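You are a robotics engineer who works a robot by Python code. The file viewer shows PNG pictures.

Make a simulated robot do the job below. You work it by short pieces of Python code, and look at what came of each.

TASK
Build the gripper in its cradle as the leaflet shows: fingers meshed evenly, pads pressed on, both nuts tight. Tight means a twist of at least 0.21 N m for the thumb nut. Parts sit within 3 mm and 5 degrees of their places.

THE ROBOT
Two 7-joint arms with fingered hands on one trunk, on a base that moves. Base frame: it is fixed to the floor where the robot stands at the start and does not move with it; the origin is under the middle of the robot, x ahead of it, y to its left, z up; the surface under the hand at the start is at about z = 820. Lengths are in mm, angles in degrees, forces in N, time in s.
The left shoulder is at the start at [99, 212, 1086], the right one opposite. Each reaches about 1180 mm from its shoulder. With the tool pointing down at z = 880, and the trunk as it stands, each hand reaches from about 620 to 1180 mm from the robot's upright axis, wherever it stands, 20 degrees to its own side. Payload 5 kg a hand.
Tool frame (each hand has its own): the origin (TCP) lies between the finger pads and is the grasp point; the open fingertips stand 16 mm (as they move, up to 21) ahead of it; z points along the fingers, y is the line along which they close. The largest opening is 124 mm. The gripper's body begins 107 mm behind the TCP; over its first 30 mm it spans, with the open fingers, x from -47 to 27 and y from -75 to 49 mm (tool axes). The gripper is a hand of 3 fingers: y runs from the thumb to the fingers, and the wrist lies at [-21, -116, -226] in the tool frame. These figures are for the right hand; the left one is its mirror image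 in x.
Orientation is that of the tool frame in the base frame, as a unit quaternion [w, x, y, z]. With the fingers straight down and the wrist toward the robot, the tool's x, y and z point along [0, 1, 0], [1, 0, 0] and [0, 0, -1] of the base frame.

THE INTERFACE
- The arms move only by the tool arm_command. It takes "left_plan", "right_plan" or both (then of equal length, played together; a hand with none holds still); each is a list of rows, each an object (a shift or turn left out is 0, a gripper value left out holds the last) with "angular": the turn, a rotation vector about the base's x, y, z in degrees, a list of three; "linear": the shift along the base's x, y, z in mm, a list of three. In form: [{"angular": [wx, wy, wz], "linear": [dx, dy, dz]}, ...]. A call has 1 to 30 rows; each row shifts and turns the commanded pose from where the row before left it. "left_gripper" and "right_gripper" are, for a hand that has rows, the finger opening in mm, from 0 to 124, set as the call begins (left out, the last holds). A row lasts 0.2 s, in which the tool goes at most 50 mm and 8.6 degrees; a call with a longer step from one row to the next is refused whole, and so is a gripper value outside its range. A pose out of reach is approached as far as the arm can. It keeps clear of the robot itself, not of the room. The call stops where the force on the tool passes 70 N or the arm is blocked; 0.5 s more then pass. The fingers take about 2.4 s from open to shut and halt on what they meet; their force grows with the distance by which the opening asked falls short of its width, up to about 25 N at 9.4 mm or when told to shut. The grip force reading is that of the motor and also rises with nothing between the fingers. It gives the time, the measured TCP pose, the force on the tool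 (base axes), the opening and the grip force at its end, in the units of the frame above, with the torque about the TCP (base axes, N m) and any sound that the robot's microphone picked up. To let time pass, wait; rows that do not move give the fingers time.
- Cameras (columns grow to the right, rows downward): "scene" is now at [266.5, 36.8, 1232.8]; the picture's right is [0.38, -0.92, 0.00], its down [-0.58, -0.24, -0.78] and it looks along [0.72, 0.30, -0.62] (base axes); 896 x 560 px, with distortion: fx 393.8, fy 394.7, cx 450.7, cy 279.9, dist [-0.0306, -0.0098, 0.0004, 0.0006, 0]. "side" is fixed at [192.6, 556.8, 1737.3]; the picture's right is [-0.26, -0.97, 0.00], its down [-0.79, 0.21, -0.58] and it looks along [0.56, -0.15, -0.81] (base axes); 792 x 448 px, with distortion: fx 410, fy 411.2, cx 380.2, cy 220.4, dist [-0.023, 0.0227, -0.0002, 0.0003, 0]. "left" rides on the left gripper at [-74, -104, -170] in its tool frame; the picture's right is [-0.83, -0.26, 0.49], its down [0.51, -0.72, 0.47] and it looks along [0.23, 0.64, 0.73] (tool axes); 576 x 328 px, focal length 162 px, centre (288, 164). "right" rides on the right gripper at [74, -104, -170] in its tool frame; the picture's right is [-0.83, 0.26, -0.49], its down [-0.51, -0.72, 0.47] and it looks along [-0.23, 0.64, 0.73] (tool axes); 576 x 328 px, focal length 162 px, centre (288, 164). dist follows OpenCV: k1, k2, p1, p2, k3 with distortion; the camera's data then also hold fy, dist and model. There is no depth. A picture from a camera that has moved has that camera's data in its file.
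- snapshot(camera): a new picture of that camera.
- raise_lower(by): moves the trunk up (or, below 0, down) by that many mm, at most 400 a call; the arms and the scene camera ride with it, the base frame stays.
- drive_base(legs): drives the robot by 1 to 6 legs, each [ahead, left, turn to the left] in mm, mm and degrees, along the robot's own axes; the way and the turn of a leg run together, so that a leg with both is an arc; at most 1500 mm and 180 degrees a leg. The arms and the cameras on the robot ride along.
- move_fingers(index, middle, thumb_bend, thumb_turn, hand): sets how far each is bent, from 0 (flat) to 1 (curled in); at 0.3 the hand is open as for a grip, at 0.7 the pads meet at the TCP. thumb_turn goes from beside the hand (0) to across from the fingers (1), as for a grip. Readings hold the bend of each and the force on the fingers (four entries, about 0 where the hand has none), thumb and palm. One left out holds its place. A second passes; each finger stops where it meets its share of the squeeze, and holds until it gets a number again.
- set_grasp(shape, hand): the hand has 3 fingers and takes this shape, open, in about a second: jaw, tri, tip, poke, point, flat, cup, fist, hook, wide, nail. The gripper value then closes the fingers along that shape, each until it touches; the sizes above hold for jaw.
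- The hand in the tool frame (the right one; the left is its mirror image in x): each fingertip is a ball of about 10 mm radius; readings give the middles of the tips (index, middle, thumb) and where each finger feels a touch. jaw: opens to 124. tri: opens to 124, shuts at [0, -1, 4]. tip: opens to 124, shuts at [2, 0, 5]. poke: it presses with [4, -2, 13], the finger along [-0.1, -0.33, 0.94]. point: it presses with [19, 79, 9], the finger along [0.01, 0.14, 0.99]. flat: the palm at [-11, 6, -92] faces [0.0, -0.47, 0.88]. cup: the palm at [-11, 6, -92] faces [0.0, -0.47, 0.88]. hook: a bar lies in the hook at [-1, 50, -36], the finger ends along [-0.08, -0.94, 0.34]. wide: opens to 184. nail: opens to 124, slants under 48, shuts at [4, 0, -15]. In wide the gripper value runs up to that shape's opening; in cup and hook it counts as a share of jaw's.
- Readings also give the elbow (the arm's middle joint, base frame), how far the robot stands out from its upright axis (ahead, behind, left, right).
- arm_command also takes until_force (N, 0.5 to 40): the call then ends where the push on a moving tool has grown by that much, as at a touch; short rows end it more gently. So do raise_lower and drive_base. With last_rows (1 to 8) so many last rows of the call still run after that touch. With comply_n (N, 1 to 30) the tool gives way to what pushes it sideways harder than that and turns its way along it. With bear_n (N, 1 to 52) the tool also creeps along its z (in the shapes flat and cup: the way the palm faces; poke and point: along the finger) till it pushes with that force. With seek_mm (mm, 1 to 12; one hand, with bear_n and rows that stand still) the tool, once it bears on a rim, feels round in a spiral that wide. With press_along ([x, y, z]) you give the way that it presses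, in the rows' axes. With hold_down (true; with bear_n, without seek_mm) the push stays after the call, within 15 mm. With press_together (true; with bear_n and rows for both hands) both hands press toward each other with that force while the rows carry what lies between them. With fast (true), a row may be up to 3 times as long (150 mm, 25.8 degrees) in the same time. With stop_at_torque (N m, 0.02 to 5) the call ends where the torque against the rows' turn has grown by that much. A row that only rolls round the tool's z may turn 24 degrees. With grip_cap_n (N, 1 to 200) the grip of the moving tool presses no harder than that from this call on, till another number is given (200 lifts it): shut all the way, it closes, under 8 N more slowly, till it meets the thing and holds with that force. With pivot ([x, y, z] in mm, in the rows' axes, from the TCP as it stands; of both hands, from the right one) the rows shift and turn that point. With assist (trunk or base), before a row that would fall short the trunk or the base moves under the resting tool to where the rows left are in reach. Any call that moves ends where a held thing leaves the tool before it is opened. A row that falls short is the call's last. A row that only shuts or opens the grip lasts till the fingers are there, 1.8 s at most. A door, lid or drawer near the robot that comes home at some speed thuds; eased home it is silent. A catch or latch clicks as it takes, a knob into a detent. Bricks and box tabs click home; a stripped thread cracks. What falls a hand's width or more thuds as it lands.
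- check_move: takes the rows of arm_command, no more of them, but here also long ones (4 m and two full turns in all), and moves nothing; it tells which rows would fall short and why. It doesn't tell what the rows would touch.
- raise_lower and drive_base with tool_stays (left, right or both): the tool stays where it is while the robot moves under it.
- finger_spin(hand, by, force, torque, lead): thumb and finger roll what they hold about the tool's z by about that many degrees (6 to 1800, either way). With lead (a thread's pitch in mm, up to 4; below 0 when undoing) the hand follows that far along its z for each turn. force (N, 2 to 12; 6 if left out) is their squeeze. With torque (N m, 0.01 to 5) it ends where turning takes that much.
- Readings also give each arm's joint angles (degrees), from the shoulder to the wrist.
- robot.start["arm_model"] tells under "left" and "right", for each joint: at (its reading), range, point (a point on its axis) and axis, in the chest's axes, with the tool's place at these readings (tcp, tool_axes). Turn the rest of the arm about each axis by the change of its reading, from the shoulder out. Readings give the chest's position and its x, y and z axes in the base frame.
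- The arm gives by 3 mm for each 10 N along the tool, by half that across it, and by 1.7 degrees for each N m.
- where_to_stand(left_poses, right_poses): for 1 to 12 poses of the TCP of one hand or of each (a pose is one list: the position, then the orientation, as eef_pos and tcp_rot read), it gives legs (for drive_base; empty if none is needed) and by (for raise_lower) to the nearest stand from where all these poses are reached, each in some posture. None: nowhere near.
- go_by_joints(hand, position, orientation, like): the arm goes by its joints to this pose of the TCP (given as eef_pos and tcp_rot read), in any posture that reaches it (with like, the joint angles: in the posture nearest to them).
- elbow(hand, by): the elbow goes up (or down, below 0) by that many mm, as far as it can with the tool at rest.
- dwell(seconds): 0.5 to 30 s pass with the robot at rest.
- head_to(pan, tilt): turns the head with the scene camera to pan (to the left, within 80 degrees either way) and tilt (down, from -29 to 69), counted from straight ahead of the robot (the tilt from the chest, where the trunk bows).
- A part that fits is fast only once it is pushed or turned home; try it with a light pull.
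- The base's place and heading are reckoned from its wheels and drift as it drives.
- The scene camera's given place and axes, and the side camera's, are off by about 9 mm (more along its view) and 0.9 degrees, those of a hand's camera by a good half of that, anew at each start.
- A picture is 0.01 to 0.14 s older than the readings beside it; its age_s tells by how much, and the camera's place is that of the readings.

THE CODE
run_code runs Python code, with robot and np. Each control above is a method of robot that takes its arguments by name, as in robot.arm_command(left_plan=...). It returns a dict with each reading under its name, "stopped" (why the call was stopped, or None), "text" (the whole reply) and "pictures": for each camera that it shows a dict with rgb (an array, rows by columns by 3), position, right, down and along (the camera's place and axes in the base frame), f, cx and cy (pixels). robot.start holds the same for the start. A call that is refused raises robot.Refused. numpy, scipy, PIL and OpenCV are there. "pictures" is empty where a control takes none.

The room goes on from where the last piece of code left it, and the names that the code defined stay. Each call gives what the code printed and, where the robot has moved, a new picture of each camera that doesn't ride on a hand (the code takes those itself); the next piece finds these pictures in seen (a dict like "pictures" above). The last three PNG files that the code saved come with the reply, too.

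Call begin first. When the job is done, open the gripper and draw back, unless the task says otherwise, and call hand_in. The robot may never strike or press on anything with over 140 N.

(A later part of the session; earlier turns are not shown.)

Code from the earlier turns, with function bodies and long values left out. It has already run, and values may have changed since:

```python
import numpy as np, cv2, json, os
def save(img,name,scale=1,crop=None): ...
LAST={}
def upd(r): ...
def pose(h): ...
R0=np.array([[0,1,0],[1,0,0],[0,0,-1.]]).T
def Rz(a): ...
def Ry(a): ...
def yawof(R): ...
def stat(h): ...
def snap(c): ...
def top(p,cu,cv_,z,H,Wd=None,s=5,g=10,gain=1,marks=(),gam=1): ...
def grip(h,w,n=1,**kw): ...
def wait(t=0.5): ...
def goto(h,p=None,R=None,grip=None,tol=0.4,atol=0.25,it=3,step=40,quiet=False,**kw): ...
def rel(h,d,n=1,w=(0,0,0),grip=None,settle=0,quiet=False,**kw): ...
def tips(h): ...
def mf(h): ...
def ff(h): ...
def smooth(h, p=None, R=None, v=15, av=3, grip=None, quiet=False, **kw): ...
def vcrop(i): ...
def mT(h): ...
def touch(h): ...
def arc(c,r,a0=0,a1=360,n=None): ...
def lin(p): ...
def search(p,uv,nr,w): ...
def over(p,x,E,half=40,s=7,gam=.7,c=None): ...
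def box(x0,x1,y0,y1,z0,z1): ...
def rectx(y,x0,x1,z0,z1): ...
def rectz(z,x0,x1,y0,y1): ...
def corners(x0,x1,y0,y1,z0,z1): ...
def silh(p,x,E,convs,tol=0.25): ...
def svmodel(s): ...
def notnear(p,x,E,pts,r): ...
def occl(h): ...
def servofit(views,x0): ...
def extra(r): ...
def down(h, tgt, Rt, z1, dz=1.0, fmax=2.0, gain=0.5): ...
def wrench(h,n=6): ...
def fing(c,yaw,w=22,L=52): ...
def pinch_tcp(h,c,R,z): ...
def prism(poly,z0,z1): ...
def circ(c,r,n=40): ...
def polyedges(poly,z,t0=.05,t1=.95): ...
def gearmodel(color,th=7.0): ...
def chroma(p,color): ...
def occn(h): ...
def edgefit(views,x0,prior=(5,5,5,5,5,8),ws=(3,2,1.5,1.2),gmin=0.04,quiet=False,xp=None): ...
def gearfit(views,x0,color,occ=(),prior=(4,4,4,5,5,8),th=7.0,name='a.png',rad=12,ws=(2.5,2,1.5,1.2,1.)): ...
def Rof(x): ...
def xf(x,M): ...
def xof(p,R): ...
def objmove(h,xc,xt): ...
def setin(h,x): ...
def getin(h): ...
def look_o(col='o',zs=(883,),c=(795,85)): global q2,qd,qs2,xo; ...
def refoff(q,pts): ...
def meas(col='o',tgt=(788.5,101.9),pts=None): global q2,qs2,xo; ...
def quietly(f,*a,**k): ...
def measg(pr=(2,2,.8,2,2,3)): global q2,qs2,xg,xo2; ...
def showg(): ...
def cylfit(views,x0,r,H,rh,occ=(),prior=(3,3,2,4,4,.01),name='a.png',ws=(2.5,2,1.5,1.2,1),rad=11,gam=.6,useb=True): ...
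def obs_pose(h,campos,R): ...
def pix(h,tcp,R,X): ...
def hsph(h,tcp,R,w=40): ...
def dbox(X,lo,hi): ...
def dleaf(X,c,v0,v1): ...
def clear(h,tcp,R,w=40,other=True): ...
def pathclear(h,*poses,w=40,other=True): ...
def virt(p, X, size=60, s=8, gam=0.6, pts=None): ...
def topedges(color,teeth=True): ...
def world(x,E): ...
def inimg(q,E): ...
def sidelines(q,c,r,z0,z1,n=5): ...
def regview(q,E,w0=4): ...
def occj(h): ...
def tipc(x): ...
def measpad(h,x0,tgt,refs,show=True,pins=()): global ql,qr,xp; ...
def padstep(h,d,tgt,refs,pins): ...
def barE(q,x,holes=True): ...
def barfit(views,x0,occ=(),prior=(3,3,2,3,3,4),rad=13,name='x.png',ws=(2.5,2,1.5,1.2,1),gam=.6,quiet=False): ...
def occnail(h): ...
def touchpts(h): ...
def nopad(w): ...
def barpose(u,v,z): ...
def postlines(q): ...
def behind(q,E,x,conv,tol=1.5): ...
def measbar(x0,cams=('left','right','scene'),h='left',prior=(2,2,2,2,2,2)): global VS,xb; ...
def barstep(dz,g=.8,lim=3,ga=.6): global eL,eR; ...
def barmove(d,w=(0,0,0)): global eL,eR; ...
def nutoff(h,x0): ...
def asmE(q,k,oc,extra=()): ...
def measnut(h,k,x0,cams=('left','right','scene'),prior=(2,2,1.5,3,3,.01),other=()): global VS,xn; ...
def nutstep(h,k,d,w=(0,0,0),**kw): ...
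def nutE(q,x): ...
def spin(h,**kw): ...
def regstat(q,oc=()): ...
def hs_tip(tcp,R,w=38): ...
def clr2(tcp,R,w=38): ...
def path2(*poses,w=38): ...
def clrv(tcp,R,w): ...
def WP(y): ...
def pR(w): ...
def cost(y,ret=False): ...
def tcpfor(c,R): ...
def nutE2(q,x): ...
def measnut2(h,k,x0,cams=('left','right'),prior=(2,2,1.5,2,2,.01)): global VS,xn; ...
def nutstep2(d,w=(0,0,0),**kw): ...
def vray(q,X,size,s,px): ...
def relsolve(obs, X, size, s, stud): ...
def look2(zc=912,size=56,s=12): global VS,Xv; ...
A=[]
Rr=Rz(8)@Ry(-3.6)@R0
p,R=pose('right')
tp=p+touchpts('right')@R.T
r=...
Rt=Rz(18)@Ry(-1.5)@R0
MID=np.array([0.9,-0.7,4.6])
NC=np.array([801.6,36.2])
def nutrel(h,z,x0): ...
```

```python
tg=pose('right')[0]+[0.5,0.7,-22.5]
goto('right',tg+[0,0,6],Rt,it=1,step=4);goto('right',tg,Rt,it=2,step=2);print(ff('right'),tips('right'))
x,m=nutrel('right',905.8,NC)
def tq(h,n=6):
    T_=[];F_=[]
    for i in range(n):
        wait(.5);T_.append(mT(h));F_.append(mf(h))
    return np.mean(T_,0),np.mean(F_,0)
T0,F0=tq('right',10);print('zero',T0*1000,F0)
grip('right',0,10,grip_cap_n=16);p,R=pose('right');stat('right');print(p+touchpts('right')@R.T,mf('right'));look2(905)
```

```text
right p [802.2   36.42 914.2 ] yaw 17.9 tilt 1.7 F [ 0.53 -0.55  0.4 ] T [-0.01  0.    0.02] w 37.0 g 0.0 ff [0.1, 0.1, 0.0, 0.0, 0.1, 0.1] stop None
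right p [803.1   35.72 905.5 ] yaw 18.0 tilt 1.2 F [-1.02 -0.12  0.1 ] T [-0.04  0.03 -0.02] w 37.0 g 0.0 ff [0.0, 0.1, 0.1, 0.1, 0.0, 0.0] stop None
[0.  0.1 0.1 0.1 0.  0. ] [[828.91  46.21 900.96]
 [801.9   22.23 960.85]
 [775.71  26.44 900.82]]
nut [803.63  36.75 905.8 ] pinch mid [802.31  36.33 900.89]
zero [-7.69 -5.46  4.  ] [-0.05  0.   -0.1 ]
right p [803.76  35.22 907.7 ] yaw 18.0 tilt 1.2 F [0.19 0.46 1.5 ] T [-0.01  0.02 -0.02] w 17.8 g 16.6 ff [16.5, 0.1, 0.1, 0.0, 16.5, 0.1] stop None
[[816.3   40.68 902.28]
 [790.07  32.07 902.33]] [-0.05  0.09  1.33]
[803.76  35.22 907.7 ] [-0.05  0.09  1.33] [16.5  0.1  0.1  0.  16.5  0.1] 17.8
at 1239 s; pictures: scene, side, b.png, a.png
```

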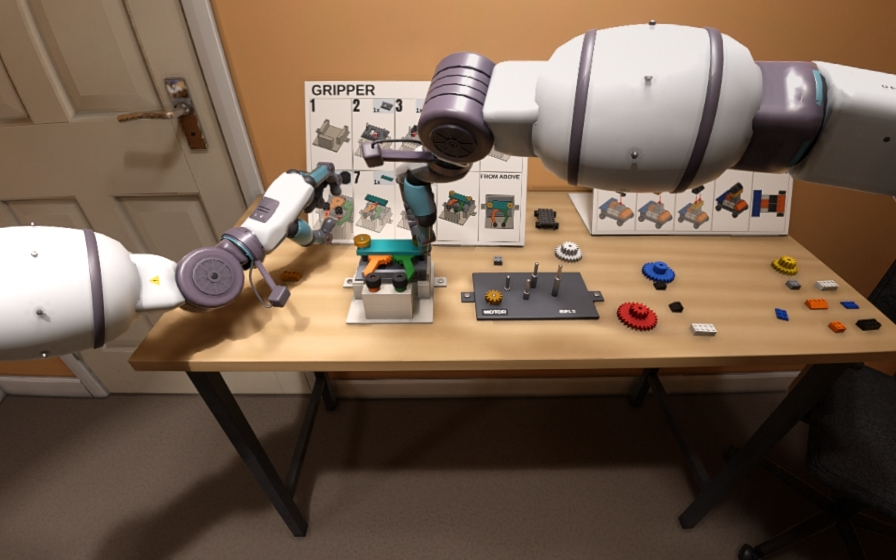

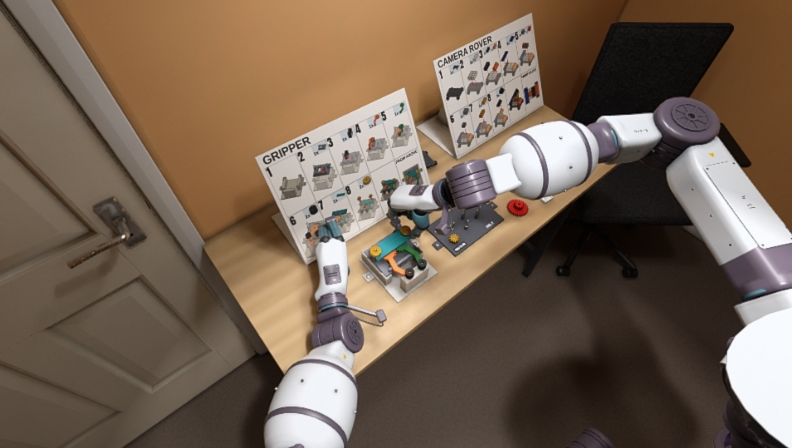

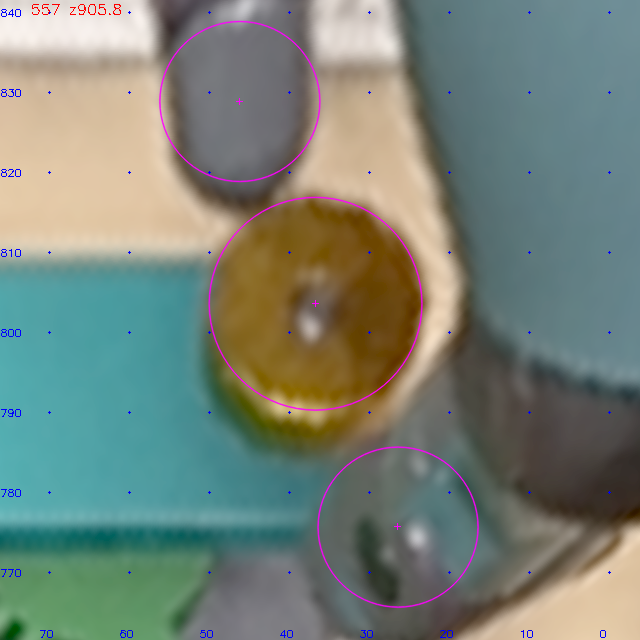

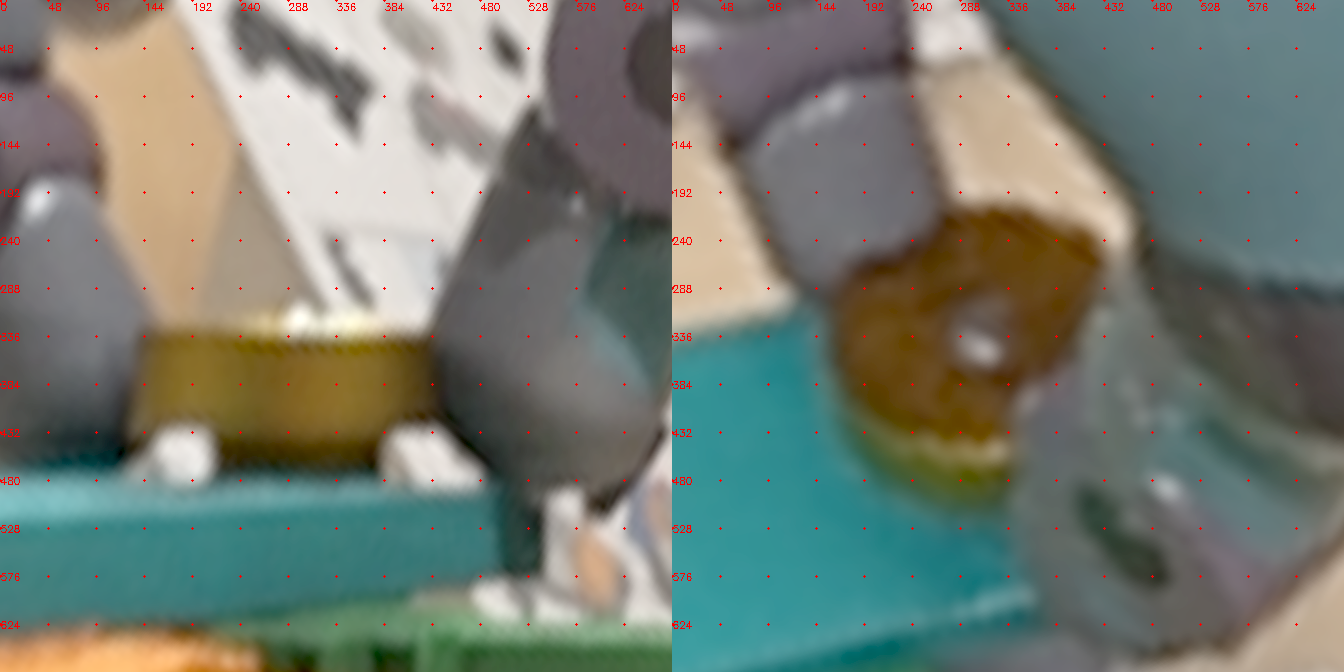

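```python
def twist(h,axis,step,T0,n=4):
    p,R=pose(h);D=Rz(-step);a=np.array([axis[0],axis[1],p[2]]);d=a+D@(p-a)-p
    r=rel(h,d,max(1,int(np.ceil(step/2))),w=(0,0,-step),settle=2,quiet=True)
    T_,F_=tq(h,n);p,R=pose(h);rr=(p-a)/1000;tz=T_[2]-T0[2]+rr[0]*F_[1]-rr[1]*F_[0]
    tp=p+touchpts(h)@R.T
    print('yaw %.1f  Tz %.3f  F'%(yawof(R),tz),F_,'ff',ff(h)[[0,4]],'w',LAST[h+'_width'],'touch r,z',np.hypot(*(tp[:,:2]-axis).T),tp[:,2],r['stopped'] or '')
    return tz
AX=np.array([803.2,36.4])
for i in range(8):
    tz=twist('right',AX,4,T0)
    if tz>0.16: break
```

```text
yaw 14.2  Tz 0.121  F [-0.38  0.49  2.48] ff [17.2 19. ] w 18.0 touch r,z [12.69 14.03] [903.68 902.09] 
yaw 10.3  Tz 0.215  F [-0.9  -0.49  2.32] ff [17.2 20.3] w 18.1 touch r,z [12.91 14.57] [902.84 901.72]
at 1245 s; pictures: scene, side
```

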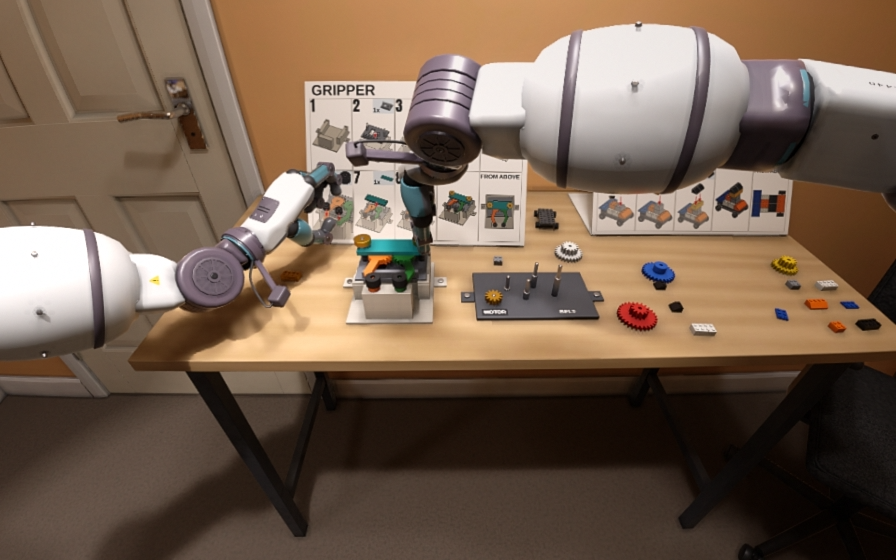

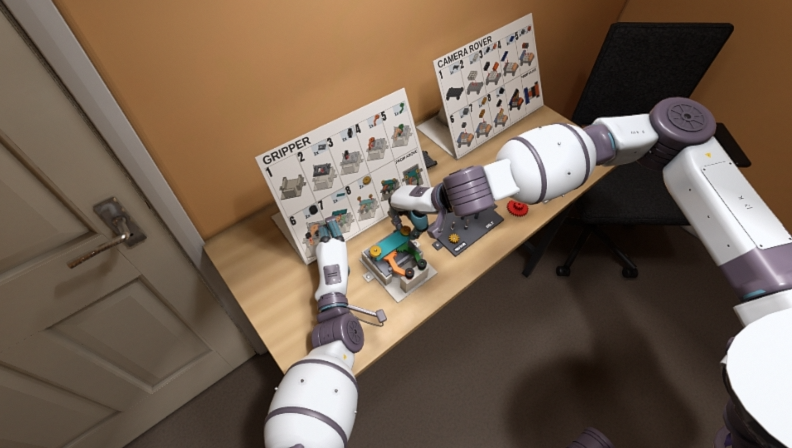

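```python
print(AX,T0)
print(stat('right'))
```

```text
[803.2  36.4] [-0.01 -0.01  0.  ]
right p [803.38  34.84 907.5 ] yaw 10.3 tilt 1.6 F [-1.4 -1.8  2.4] T [-0.03  0.03  0.17] w 18.1 g 16.5 ff [17.2, 0.0, 0.0, 0.0, 20.3, 0.0] stop None
None
at 1245 s; pictures: none, as the robot has not moved
```

```python
print(tips('right'));print(touch('right'));p,R=pose('right');print(p+touchpts('right')@R.T)
look2(898)
print(LAST.get('text','')[:3000] if isinstance(LAST,dict) else '')
```

```text
[[821.88  41.06 903.43]
 [800.48  21.73 978.32]
 [782.9   29.63 902.83]]
right_touch: [[0.1, 12.8, 5.0], -, [0.9, -14.6, 5.4]]
[[816.08  37.27 902.84]
 [789.    33.18 901.72]]
[803.38  34.84 907.5 ] [-0.56 -0.54  2.29] [17.2  0.   0.   0.  20.3  0. ] 18.1
t: 1245.3
left_eef_pos: [754.7, 520.1, 911.3]
left_tcp_rot: [0.375, 0.624, 0.587, 0.354]
left_force: [0.5, -0.4, 0.3]
left_mean force: [0.0, -0.37, 0.35]
left_ft_torque: [-0.02, 0.04, 0.0]
left_width: 35.8
left_grasp_force: 0.1
left_shape: nail
left_bend: [0.69, 0.93, 0.5, 1.0]
left_finger forces: [0.0, 0.1, 0.0, 0.1, 0.0, 0.0]
left_fingertips: [[-4.0, 28.8, -14.1], [13.0, -3.6, -56.8], [-3.1, -29.3, -16.9]]
left_joint angles: [-50.2, 122.4, 63.5, 105.4, -57.9, -38.6, 146.2]
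left_elbow: [120.3, 699.9, 1088.5]
right_eef_pos: [728.3, 340.9, 907.5]
right_tcp_rot: [0.004, 0.478, 0.878, 0.013]
right_force: [-0.6, -2.2, 2.4]
right_mean force: [-0.31, -0.71, 2.29]
right_ft_torque: [-0.04, 0.02, 0.17]
right_width: 18.1
right_grasp_force: 16.5
right_shape: tip
right_bend: [0.62, 1.0, 0.64, 1.0]
right_finger forces: [17.2, 0.0, 0.0, 0.0, 20.3, 0.0]
right_fingertips: [[2.8, 19.2, 4.6], [-12.0, -3.3, -71.0], [-1.5, -21.2, 4.1]]
right_touch: [[0.1, 12.8, 5.0], -, [0.9, -14.6, 5.4]]
right_joint angles: [136.2, 30.2, -97.8, 104.0, 61.9, -69.4, 71.0]
right_elbow: [647.7, -183.0, 1159.8]
trunk travel left (down, up): [-277.0, 286.0]
robot x, y, heading: [3.0, 1.1, 22.4]
stands out: [916.0, 297.0, 690.0, 498.0]
chest position: [76.4, 31.4, 1100.4]
chest axes: [[0.746, 0.3121, -0.5883], [-0.3859, 0.9225, 0.0001], [0.5428, 0.227, 0.8086]]
head pan, tilt: [0.1, 37.9]
at 1245 s; pictures: a.png
```

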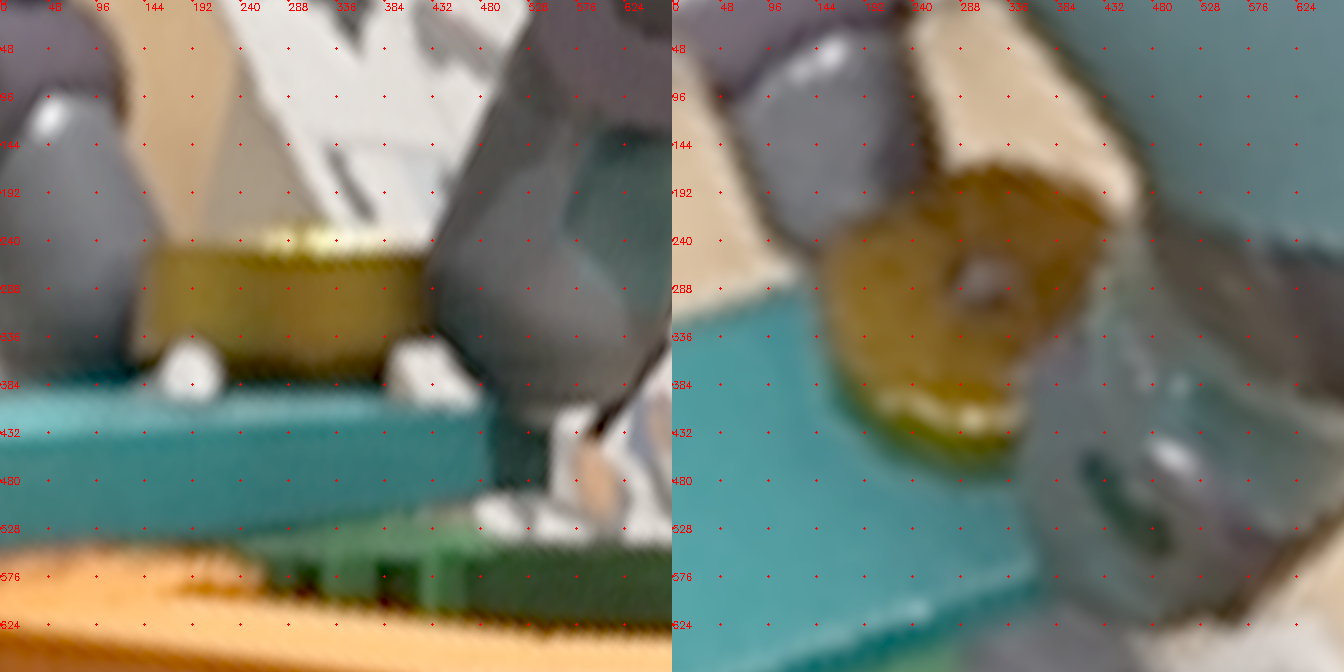

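```python
tz=twist('right',AX,2,T0,n=5)
print([l for l in LAST['text'].split('\n') if 'sound' in l or 'heard' in l])
if tz<0.27:
    tz=twist('right',AX,2,T0,n=5)
    print([l for l in LAST['text'].split('\n') if 'sound' in l or 'heard' in l])
```

```text
yaw 8.2  Tz 0.223  F [-1.26 -1.28  2.64] ff [16.6 19.7] w 17.7 touch r,z [12.53 16.47] [902.67 901.81] 
[]
yaw 6.5  Tz 0.219  F [-0.81 -1.87  2.95] ff [17.2 19.7] w 17.7 touch r,z [12.14 14.7 ] [902.78 901.23] 
[]
at 1252 s; pictures: scene, side
```

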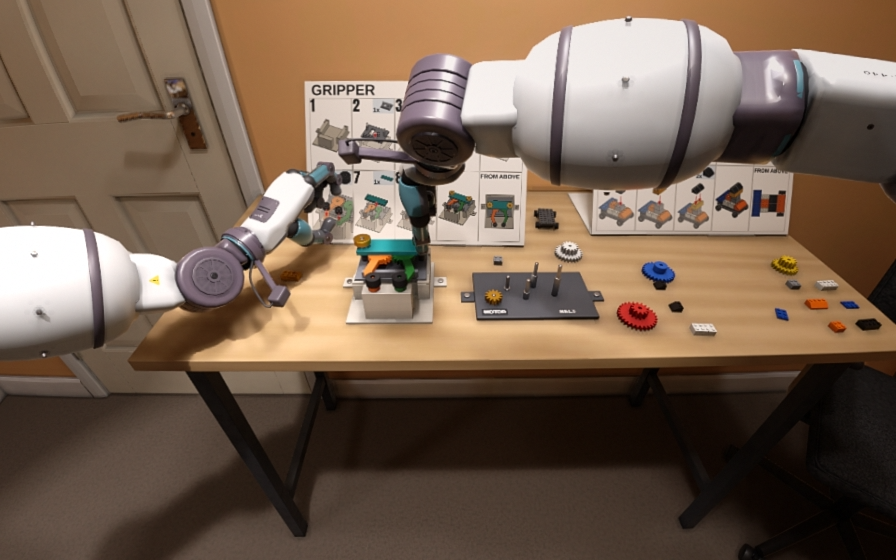

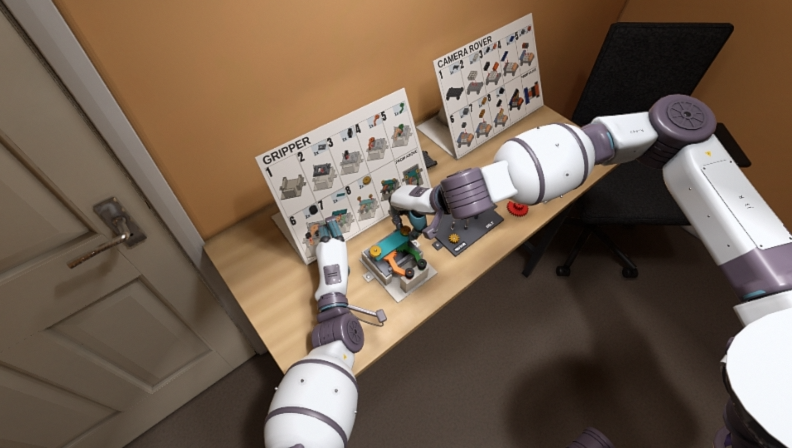

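```python
print(touch('right'),LAST['right_fingertips'])
grip('right',0,4,grip_cap_n=22);stat('right');print(touch('right'),LAST['right_fingertips'])
for i in range(3):
    tz=twist('right',AX,3,T0,n=5);print(touch('right'),LAST['right_fingertips'],[l for l in LAST['text'].split('\n') if 'sound' in l or 'heard' in l])
    if tz>0.28: break
look2(898)
```

```text
right_touch: [[0.7, 13.1, 4.2], -, [2.3, -13.6, 5.2]] [[2.8, 19.2, 4.6], [-12.0, -3.3, -71.0], [1.4, -20.7, 4.6]]
right p [801.73  35.31 907.2 ] yaw 6.5 tilt 1.3 F [-0.23 -1.85  2.  ] T [-0.03  0.05  0.19] w 17.4 g 22.8 ff [22.0, 0.0, 0.0, 0.0, 24.3, 0.0] stop None
right_touch: [[1.0, 13.3, 5.5], -, [2.3, -13.7, 5.5]] [[2.8, 19.2, 4.6], [-12.0, -3.3, -71.0], [0.2, -21.6, 3.3]]
yaw 3.4  Tz 0.220  F [ 0.1  -1.92  2.43] ff [23.  24.2] w 17.4 touch r,z [11.34 15.39] [902.33 902.67] 
right_touch: [[1.2, 13.1, 5.1], -, [1.2, -13.6, 4.1]] [[2.8, 19.2, 4.6], [-12.0, -3.3, -71.0], [0.2, -21.6, 3.3]] []
yaw 0.5  Tz 0.237  F [-0.24 -3.56  1.03] ff [23.3 24.9] w 17.6 touch r,z [11.63 15.81] [902.72 902.5 ] 
right_touch: [[0.8, 13.6, 4.6], -, [1.8, -13.7, 4.2]] [[2.8, 19.2, 4.6], [-12.0, -3.3, -71.0], [0.2, -21.6, 3.3]] []
yaw -2.7  Tz 0.247  F [-0.14 -3.12  2.54] ff [24.2 25.1] w 17.7 touch r,z [11.44 17.04] [902.02 902.75] 
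right_touch: [[0.5, 13.3, 5.2], -, [1.3, -14.9, 3.8]] [[2.8, 19.2, 4.6], [-12.0, -3.3, -71.0], [0.2, -21.6, 3.3]] []
[800.9   33.82 906.9 ] [-0.62 -2.97  2.41] [24.2  0.   0.   0.  25.1  0. ] 17.7
at 1263 s; pictures: scene, side, a.png
```

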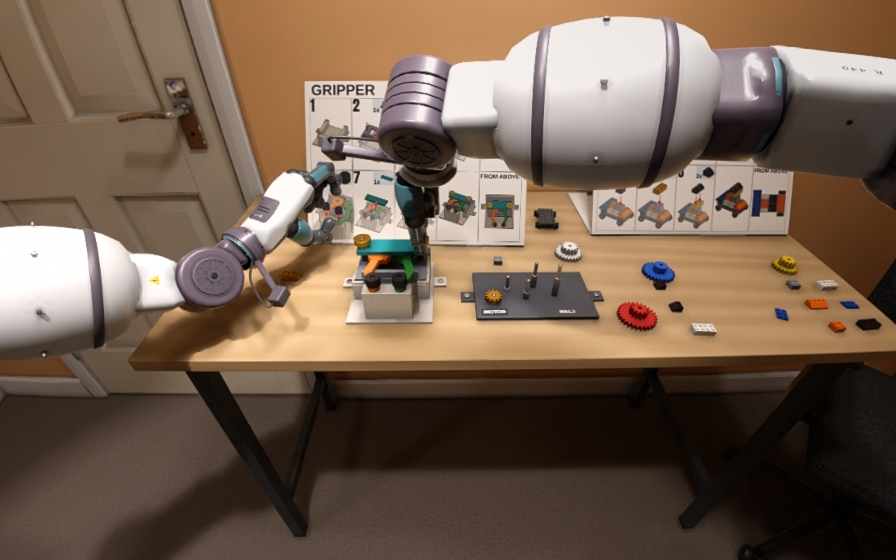

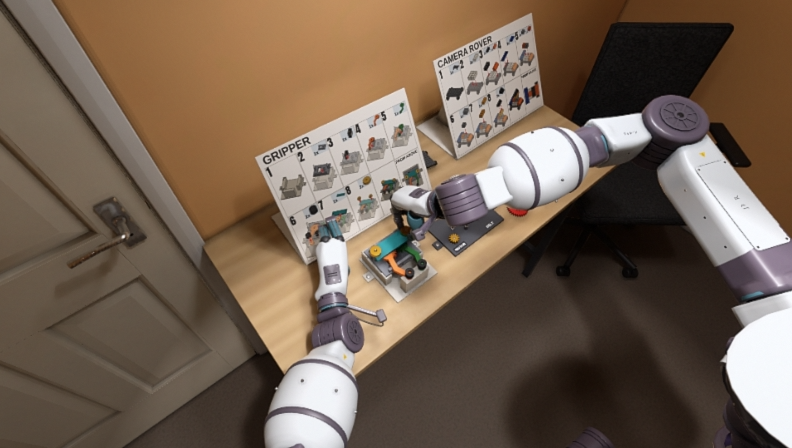

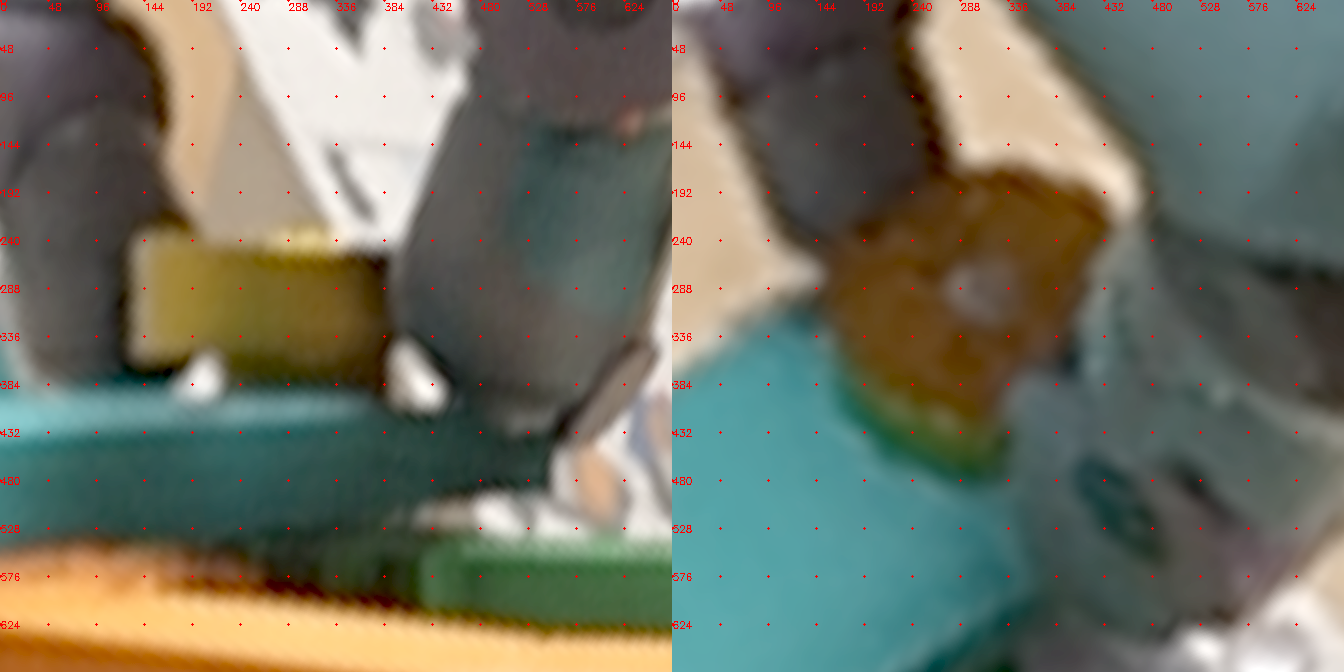

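```python
def snd(): return [l for l in LAST['text'].split('\n') if not l.startswith(('left_','right_','trunk','robot x','stands','chest','head','t:'))]
for i in range(5):
    t=tips('right');AX=(t[0]+t[2])[:2]/2
    tz=twist('right',AX,3,T0,n=5);print(AX,touch('right'),LAST['right_ft_torque'],snd())
    if tz>0.28: break
look2(898)
```

```text
yaw -5.8  Tz 0.245  F [-0.36 -2.52  2.75] ff [23.9 25. ] w 17.5 touch r,z [14.33 13.12] [902.32 903.36] 
[799.86  35.38] right_touch: [[0.6, 13.0, 4.9], -, [0.6, -14.4, 3.2]] [0.01, 0.01, 0.26] []
yaw -8.5  Tz 0.240  F [-0.49 -3.45  2.84] ff [23.7 24.8] w 17.3 touch r,z [14.5  13.24] [902.52 901.67] 
[800.19  35.99] right_touch: [[0.8, 13.3, 4.7], -, [1.5, -14.4, 4.9]] [-0.03, -0.02, 0.22] []
yaw -11.6  Tz 0.243  F [-0.58 -2.81  2.71] ff [23.7 24.7] w 17.3 touch r,z [13.54 12.6 ] [902.26 902.14] 
[800.25  35.71] right_touch: [[0.9, 12.4, 4.9], -, [2.3, -13.7, 4.5]] [0.0, 0.01, 0.28] []
yaw -14.4  Tz 0.261  F [-1.44 -3.6   2.76] ff [23.4 25.4] w 17.3 touch r,z [13.32 12.84] [901.99 903.1 ] 
[800.52  35.5 ] right_touch: [[1.0, 12.5, 5.2], -, [2.0, -13.6, 3.5]] [-0.01, -0.01, 0.24] []
yaw -17.6  Tz 0.277  F [-2.39 -3.28  2.58] ff [23.3 26.3] w 17.3 touch r,z [13.84 13.32] [901.89 902.31] 
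[800.43  35.41] right_touch: [[1.7, 12.9, 5.3], -, [2.4, -14.2, 4.3]] [0.0, 0.01, 0.28] []
[800.8   33.85 906.9 ] [-2.47 -3.72  2.4 ] [23.3  0.1  0.   0.1 26.3  0. ] 17.3
at 1281 s; pictures: scene, side, a.png
```

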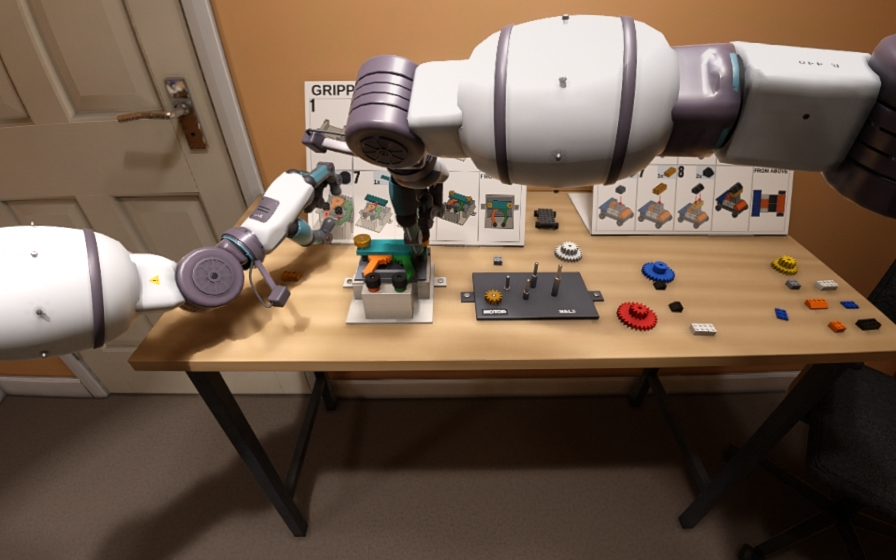

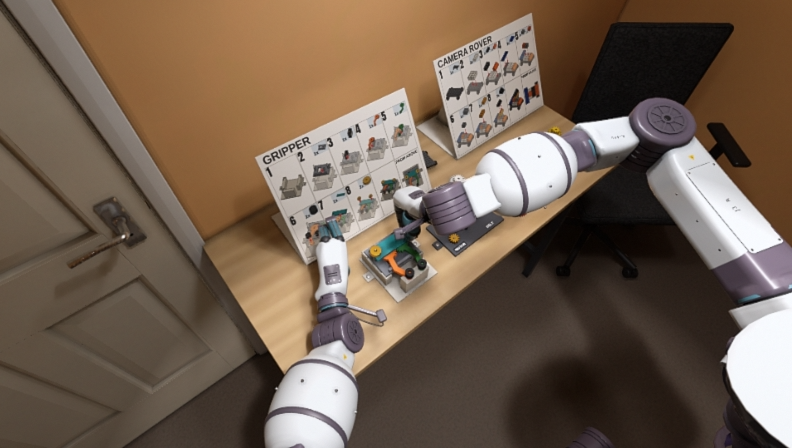

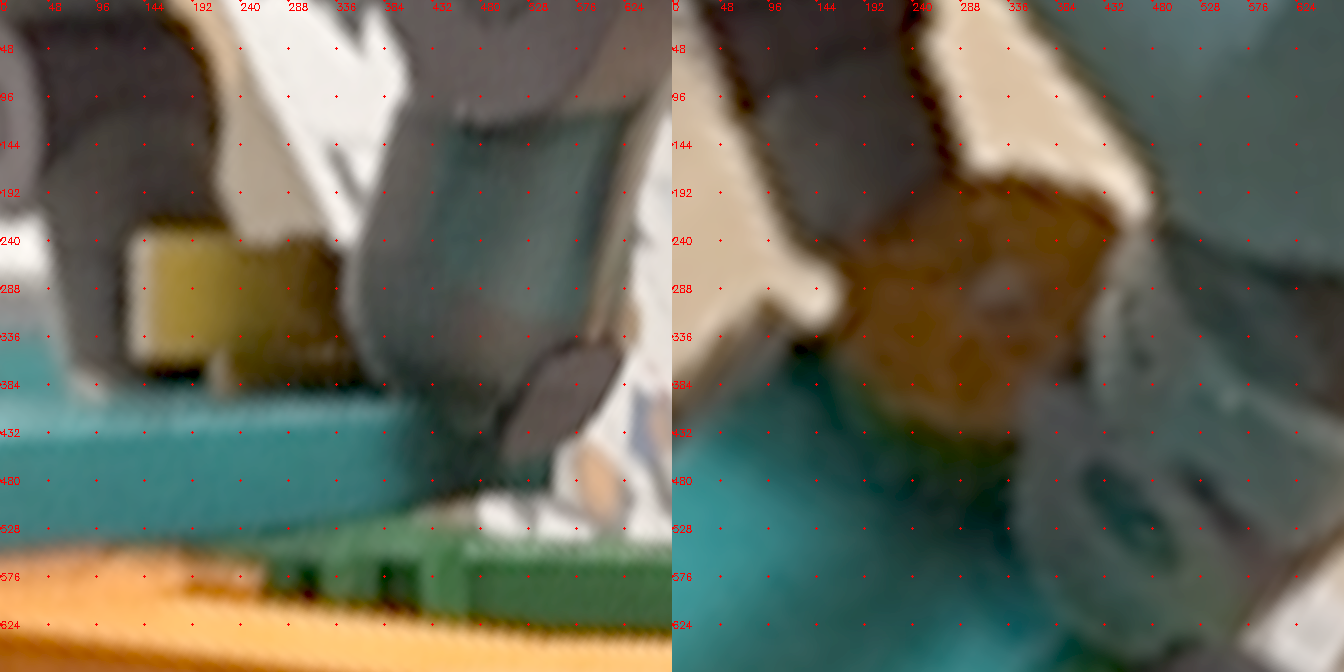

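```python
t=tips('right');AX=(t[0]+t[2])[:2]/2
p,R=pose('right');D=Rz(3);a=np.array([*AX,p[2]]);rel('right',a+D@(p-a)-p+np.array([0,0,.4]),2,w=(0,0,3),settle=2)
print(tq('right',3))
for w in (18,22,26,30,36):
    grip('right',w,2);stat('right')
print(tq('right',4));print(tips('right'))
look2(898)
```

```text
right p [801.38  33.94 907.1 ] yaw -14.9 tilt 1.3 F [-1.01 -3.48  1.  ] T [-0.05  0.    0.23] w 17.3 g 22.4 ff [22.6, 0.1, 0.0, 0.1, 23.8, 0.0] stop None
(array([-0.01,  0.  ,  0.2 ]), array([-0.97, -4.08,  1.26]))
right p [802.17  33.5  907.1 ] yaw -14.4 tilt 1.3 F [0.43 0.25 2.5 ] T [-0.03  0.01  0.04] w 17.3 g 0.1 ff [2.1, 0.1, 0.0, 0.0, 2.3, 0.1] stop None
right p [802.56  34.96 906.8 ] yaw -14.5 tilt 1.3 F [-0.38  0.38  0.6 ] T [-0.02  0.01  0.02] w 25.9 g 9.9 ff [4.6, 0.1, 0.1, 0.0, 5.0, 0.0] stop None
right p [802.53  34.87 907.3 ] yaw -14.5 tilt 1.3 F [-0.31  0.56  0.2 ] T [-0.02  0.01  0.04] w 24.7 g 0.1 ff [0.6, 0.1, 0.0, 0.0, 1.2, 0.1] stop None
right p [802.58  34.74 907.2 ] yaw -14.5 tilt 1.3 F [-0.03  0.45  0.9 ] T [-0.   -0.01  0.03] w 29.4 g 0.1 ff [0.1, 0.1, 0.0, 0.0, 0.0, 0.0] stop None
right p [802.58  34.74 907.2 ] yaw -14.5 tilt 1.3 F [0.08 0.18 0.8 ] T [-0.02  0.01  0.02] w 34.2 g 0.0 ff [0.0, 0.0, 0.1, 0.0, 0.0, 0.1] stop None
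(array([ 0.  ,  0.01, -0.02]), array([ 0.24, -0.09, -0.04]))
[[829.97  28.39 902.74]
 [794.22  23.09 963.58]
 [775.81  41.87 902.67]]
[802.58  34.74 907.2 ] [-0.02  0.02 -0.14] [0.  0.1 0.1 0.1 0.  0. ] 34.2
at 1290 s; pictures: scene, side, a.png
```

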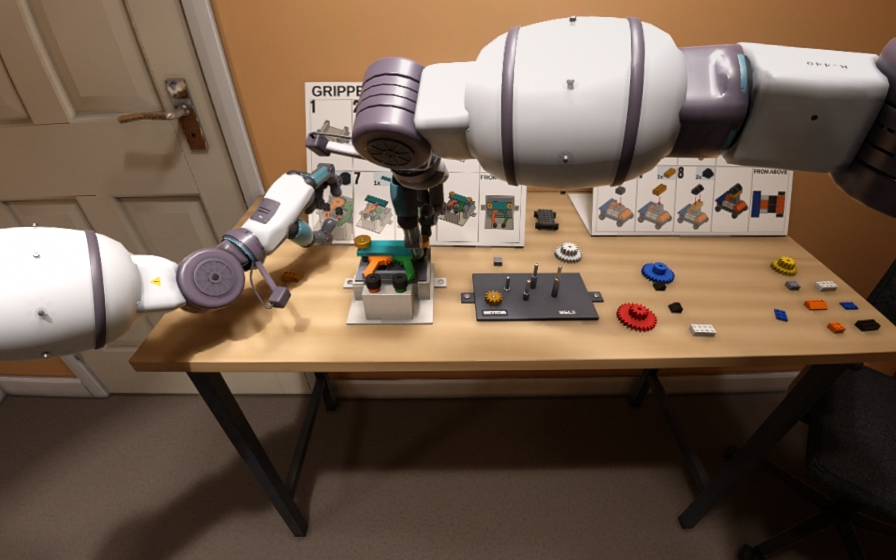

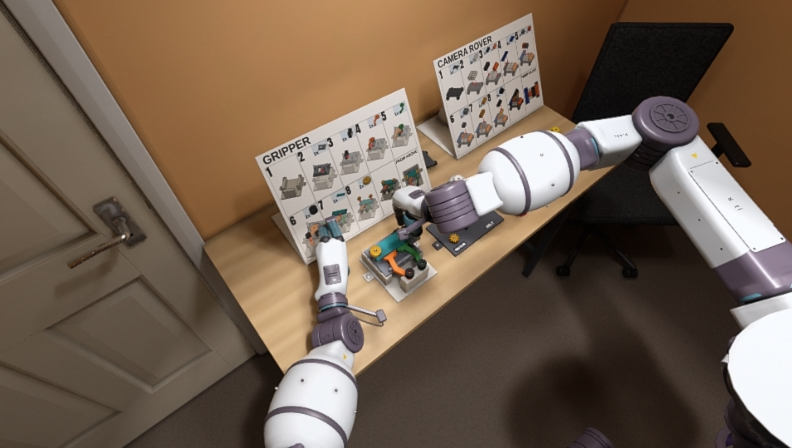

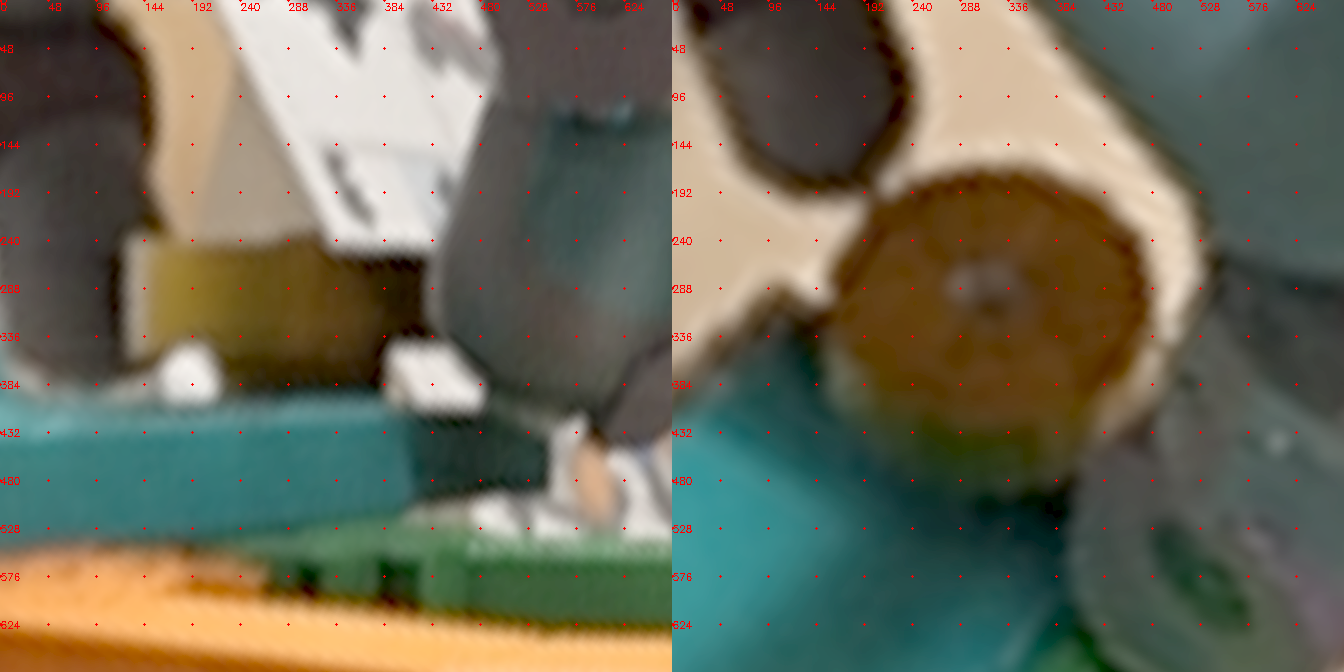

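```python
Rn=Rz(15)@Ry(-1.5)@R0
print(MID)
smooth('right',tcpfor([802.0,35.6,903.9],Rn),Rn,v=5,av=3)
x,m=nutrel('right',905.8,(802,35.5))
T0,F0=tq('right',10);print(T0,F0)
```

```text
[ 0.9 -0.7  4.6]
right p [802.36  35.26 907.9 ] yaw 14.4 tilt 1.5 F [-0.77 -0.55  0.8 ] T [ 0.01 -0.   -0.03] w 34.2 g 0.0 ff [0.0, 0.0, 0.0, 0.1, 0.1, 0.0] stop None
nut [802.17  36.61 905.8 ] pinch mid [802.46  35.76 903.4 ]
[-0.01 -0.01  0.  ] [0.03 0.01 0.01]
at 1298 s; pictures: scene, side, b.png
```

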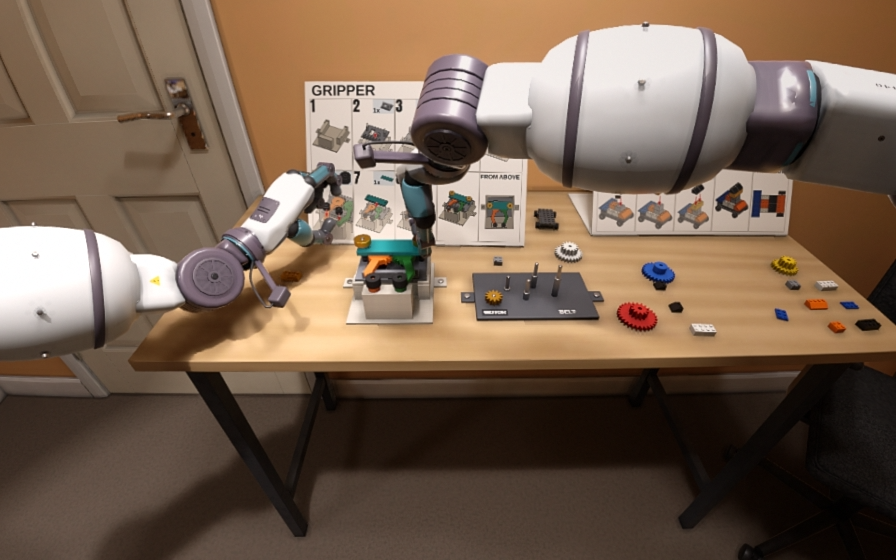

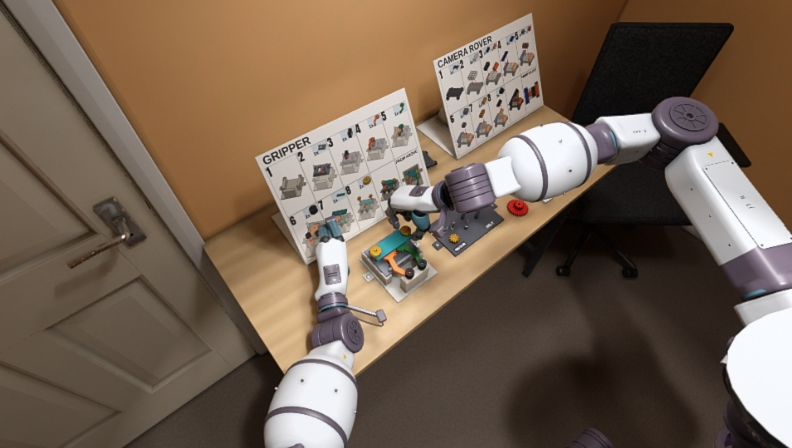

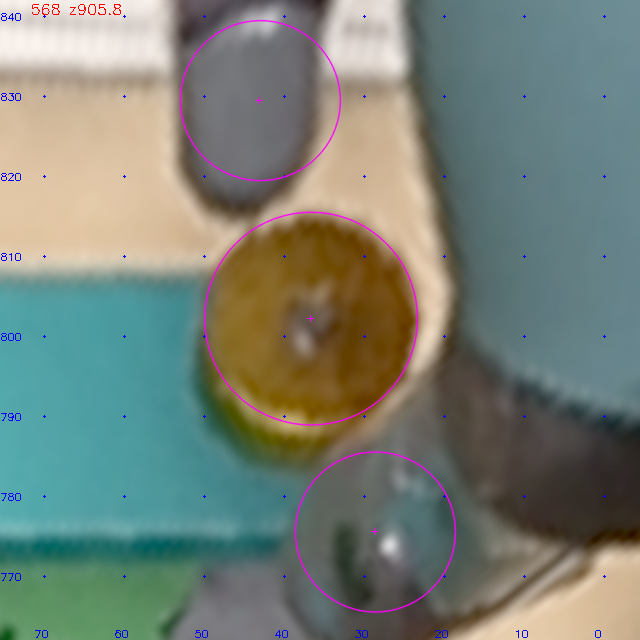

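```python
rel('right',[0,.5,.7],1,settle=2)
grip('right',0,8,grip_cap_n=20);stat('right');print(tq('right',4),touch('right'),tips('right'))
look2(898)
```

```text
right p [802.36  35.26 907.9 ] yaw 14.4 tilt 1.5 F [-0.04 -0.09 -1.5 ] T [-0.    0.02  0.  ] w 34.2 g 0.0 ff [0.1, 0.1, 0.0, 0.0, 0.0, 0.1] stop None
right p [803.46  35.56 906.6 ] yaw 14.4 tilt 1.6 F [-0.71 -1.44  0.  ] T [-0.01  0.01 -0.06] w 21.1 g 19.8 ff [19.0, 0.0, 0.1, 0.0, 19.1, 0.0] stop None
(array([-0.  ,  0.01, -0.05]), array([ 0.06, -0.35, -0.08])) right_touch: [[2.7, 14.5, 5.1], -, [-1.7, -14.8, 4.0]] [[821.74  42.8  902.74]
 [801.5   22.31 978.45]
 [781.86  29.54 903.27]]
[803.56  35.52 906.9 ] [ 0.05 -0.49 -0.18] [19.1  0.   0.1  0.1 19.2  0. ] 21.1
at 1304 s; pictures: scene, side, a.png
```

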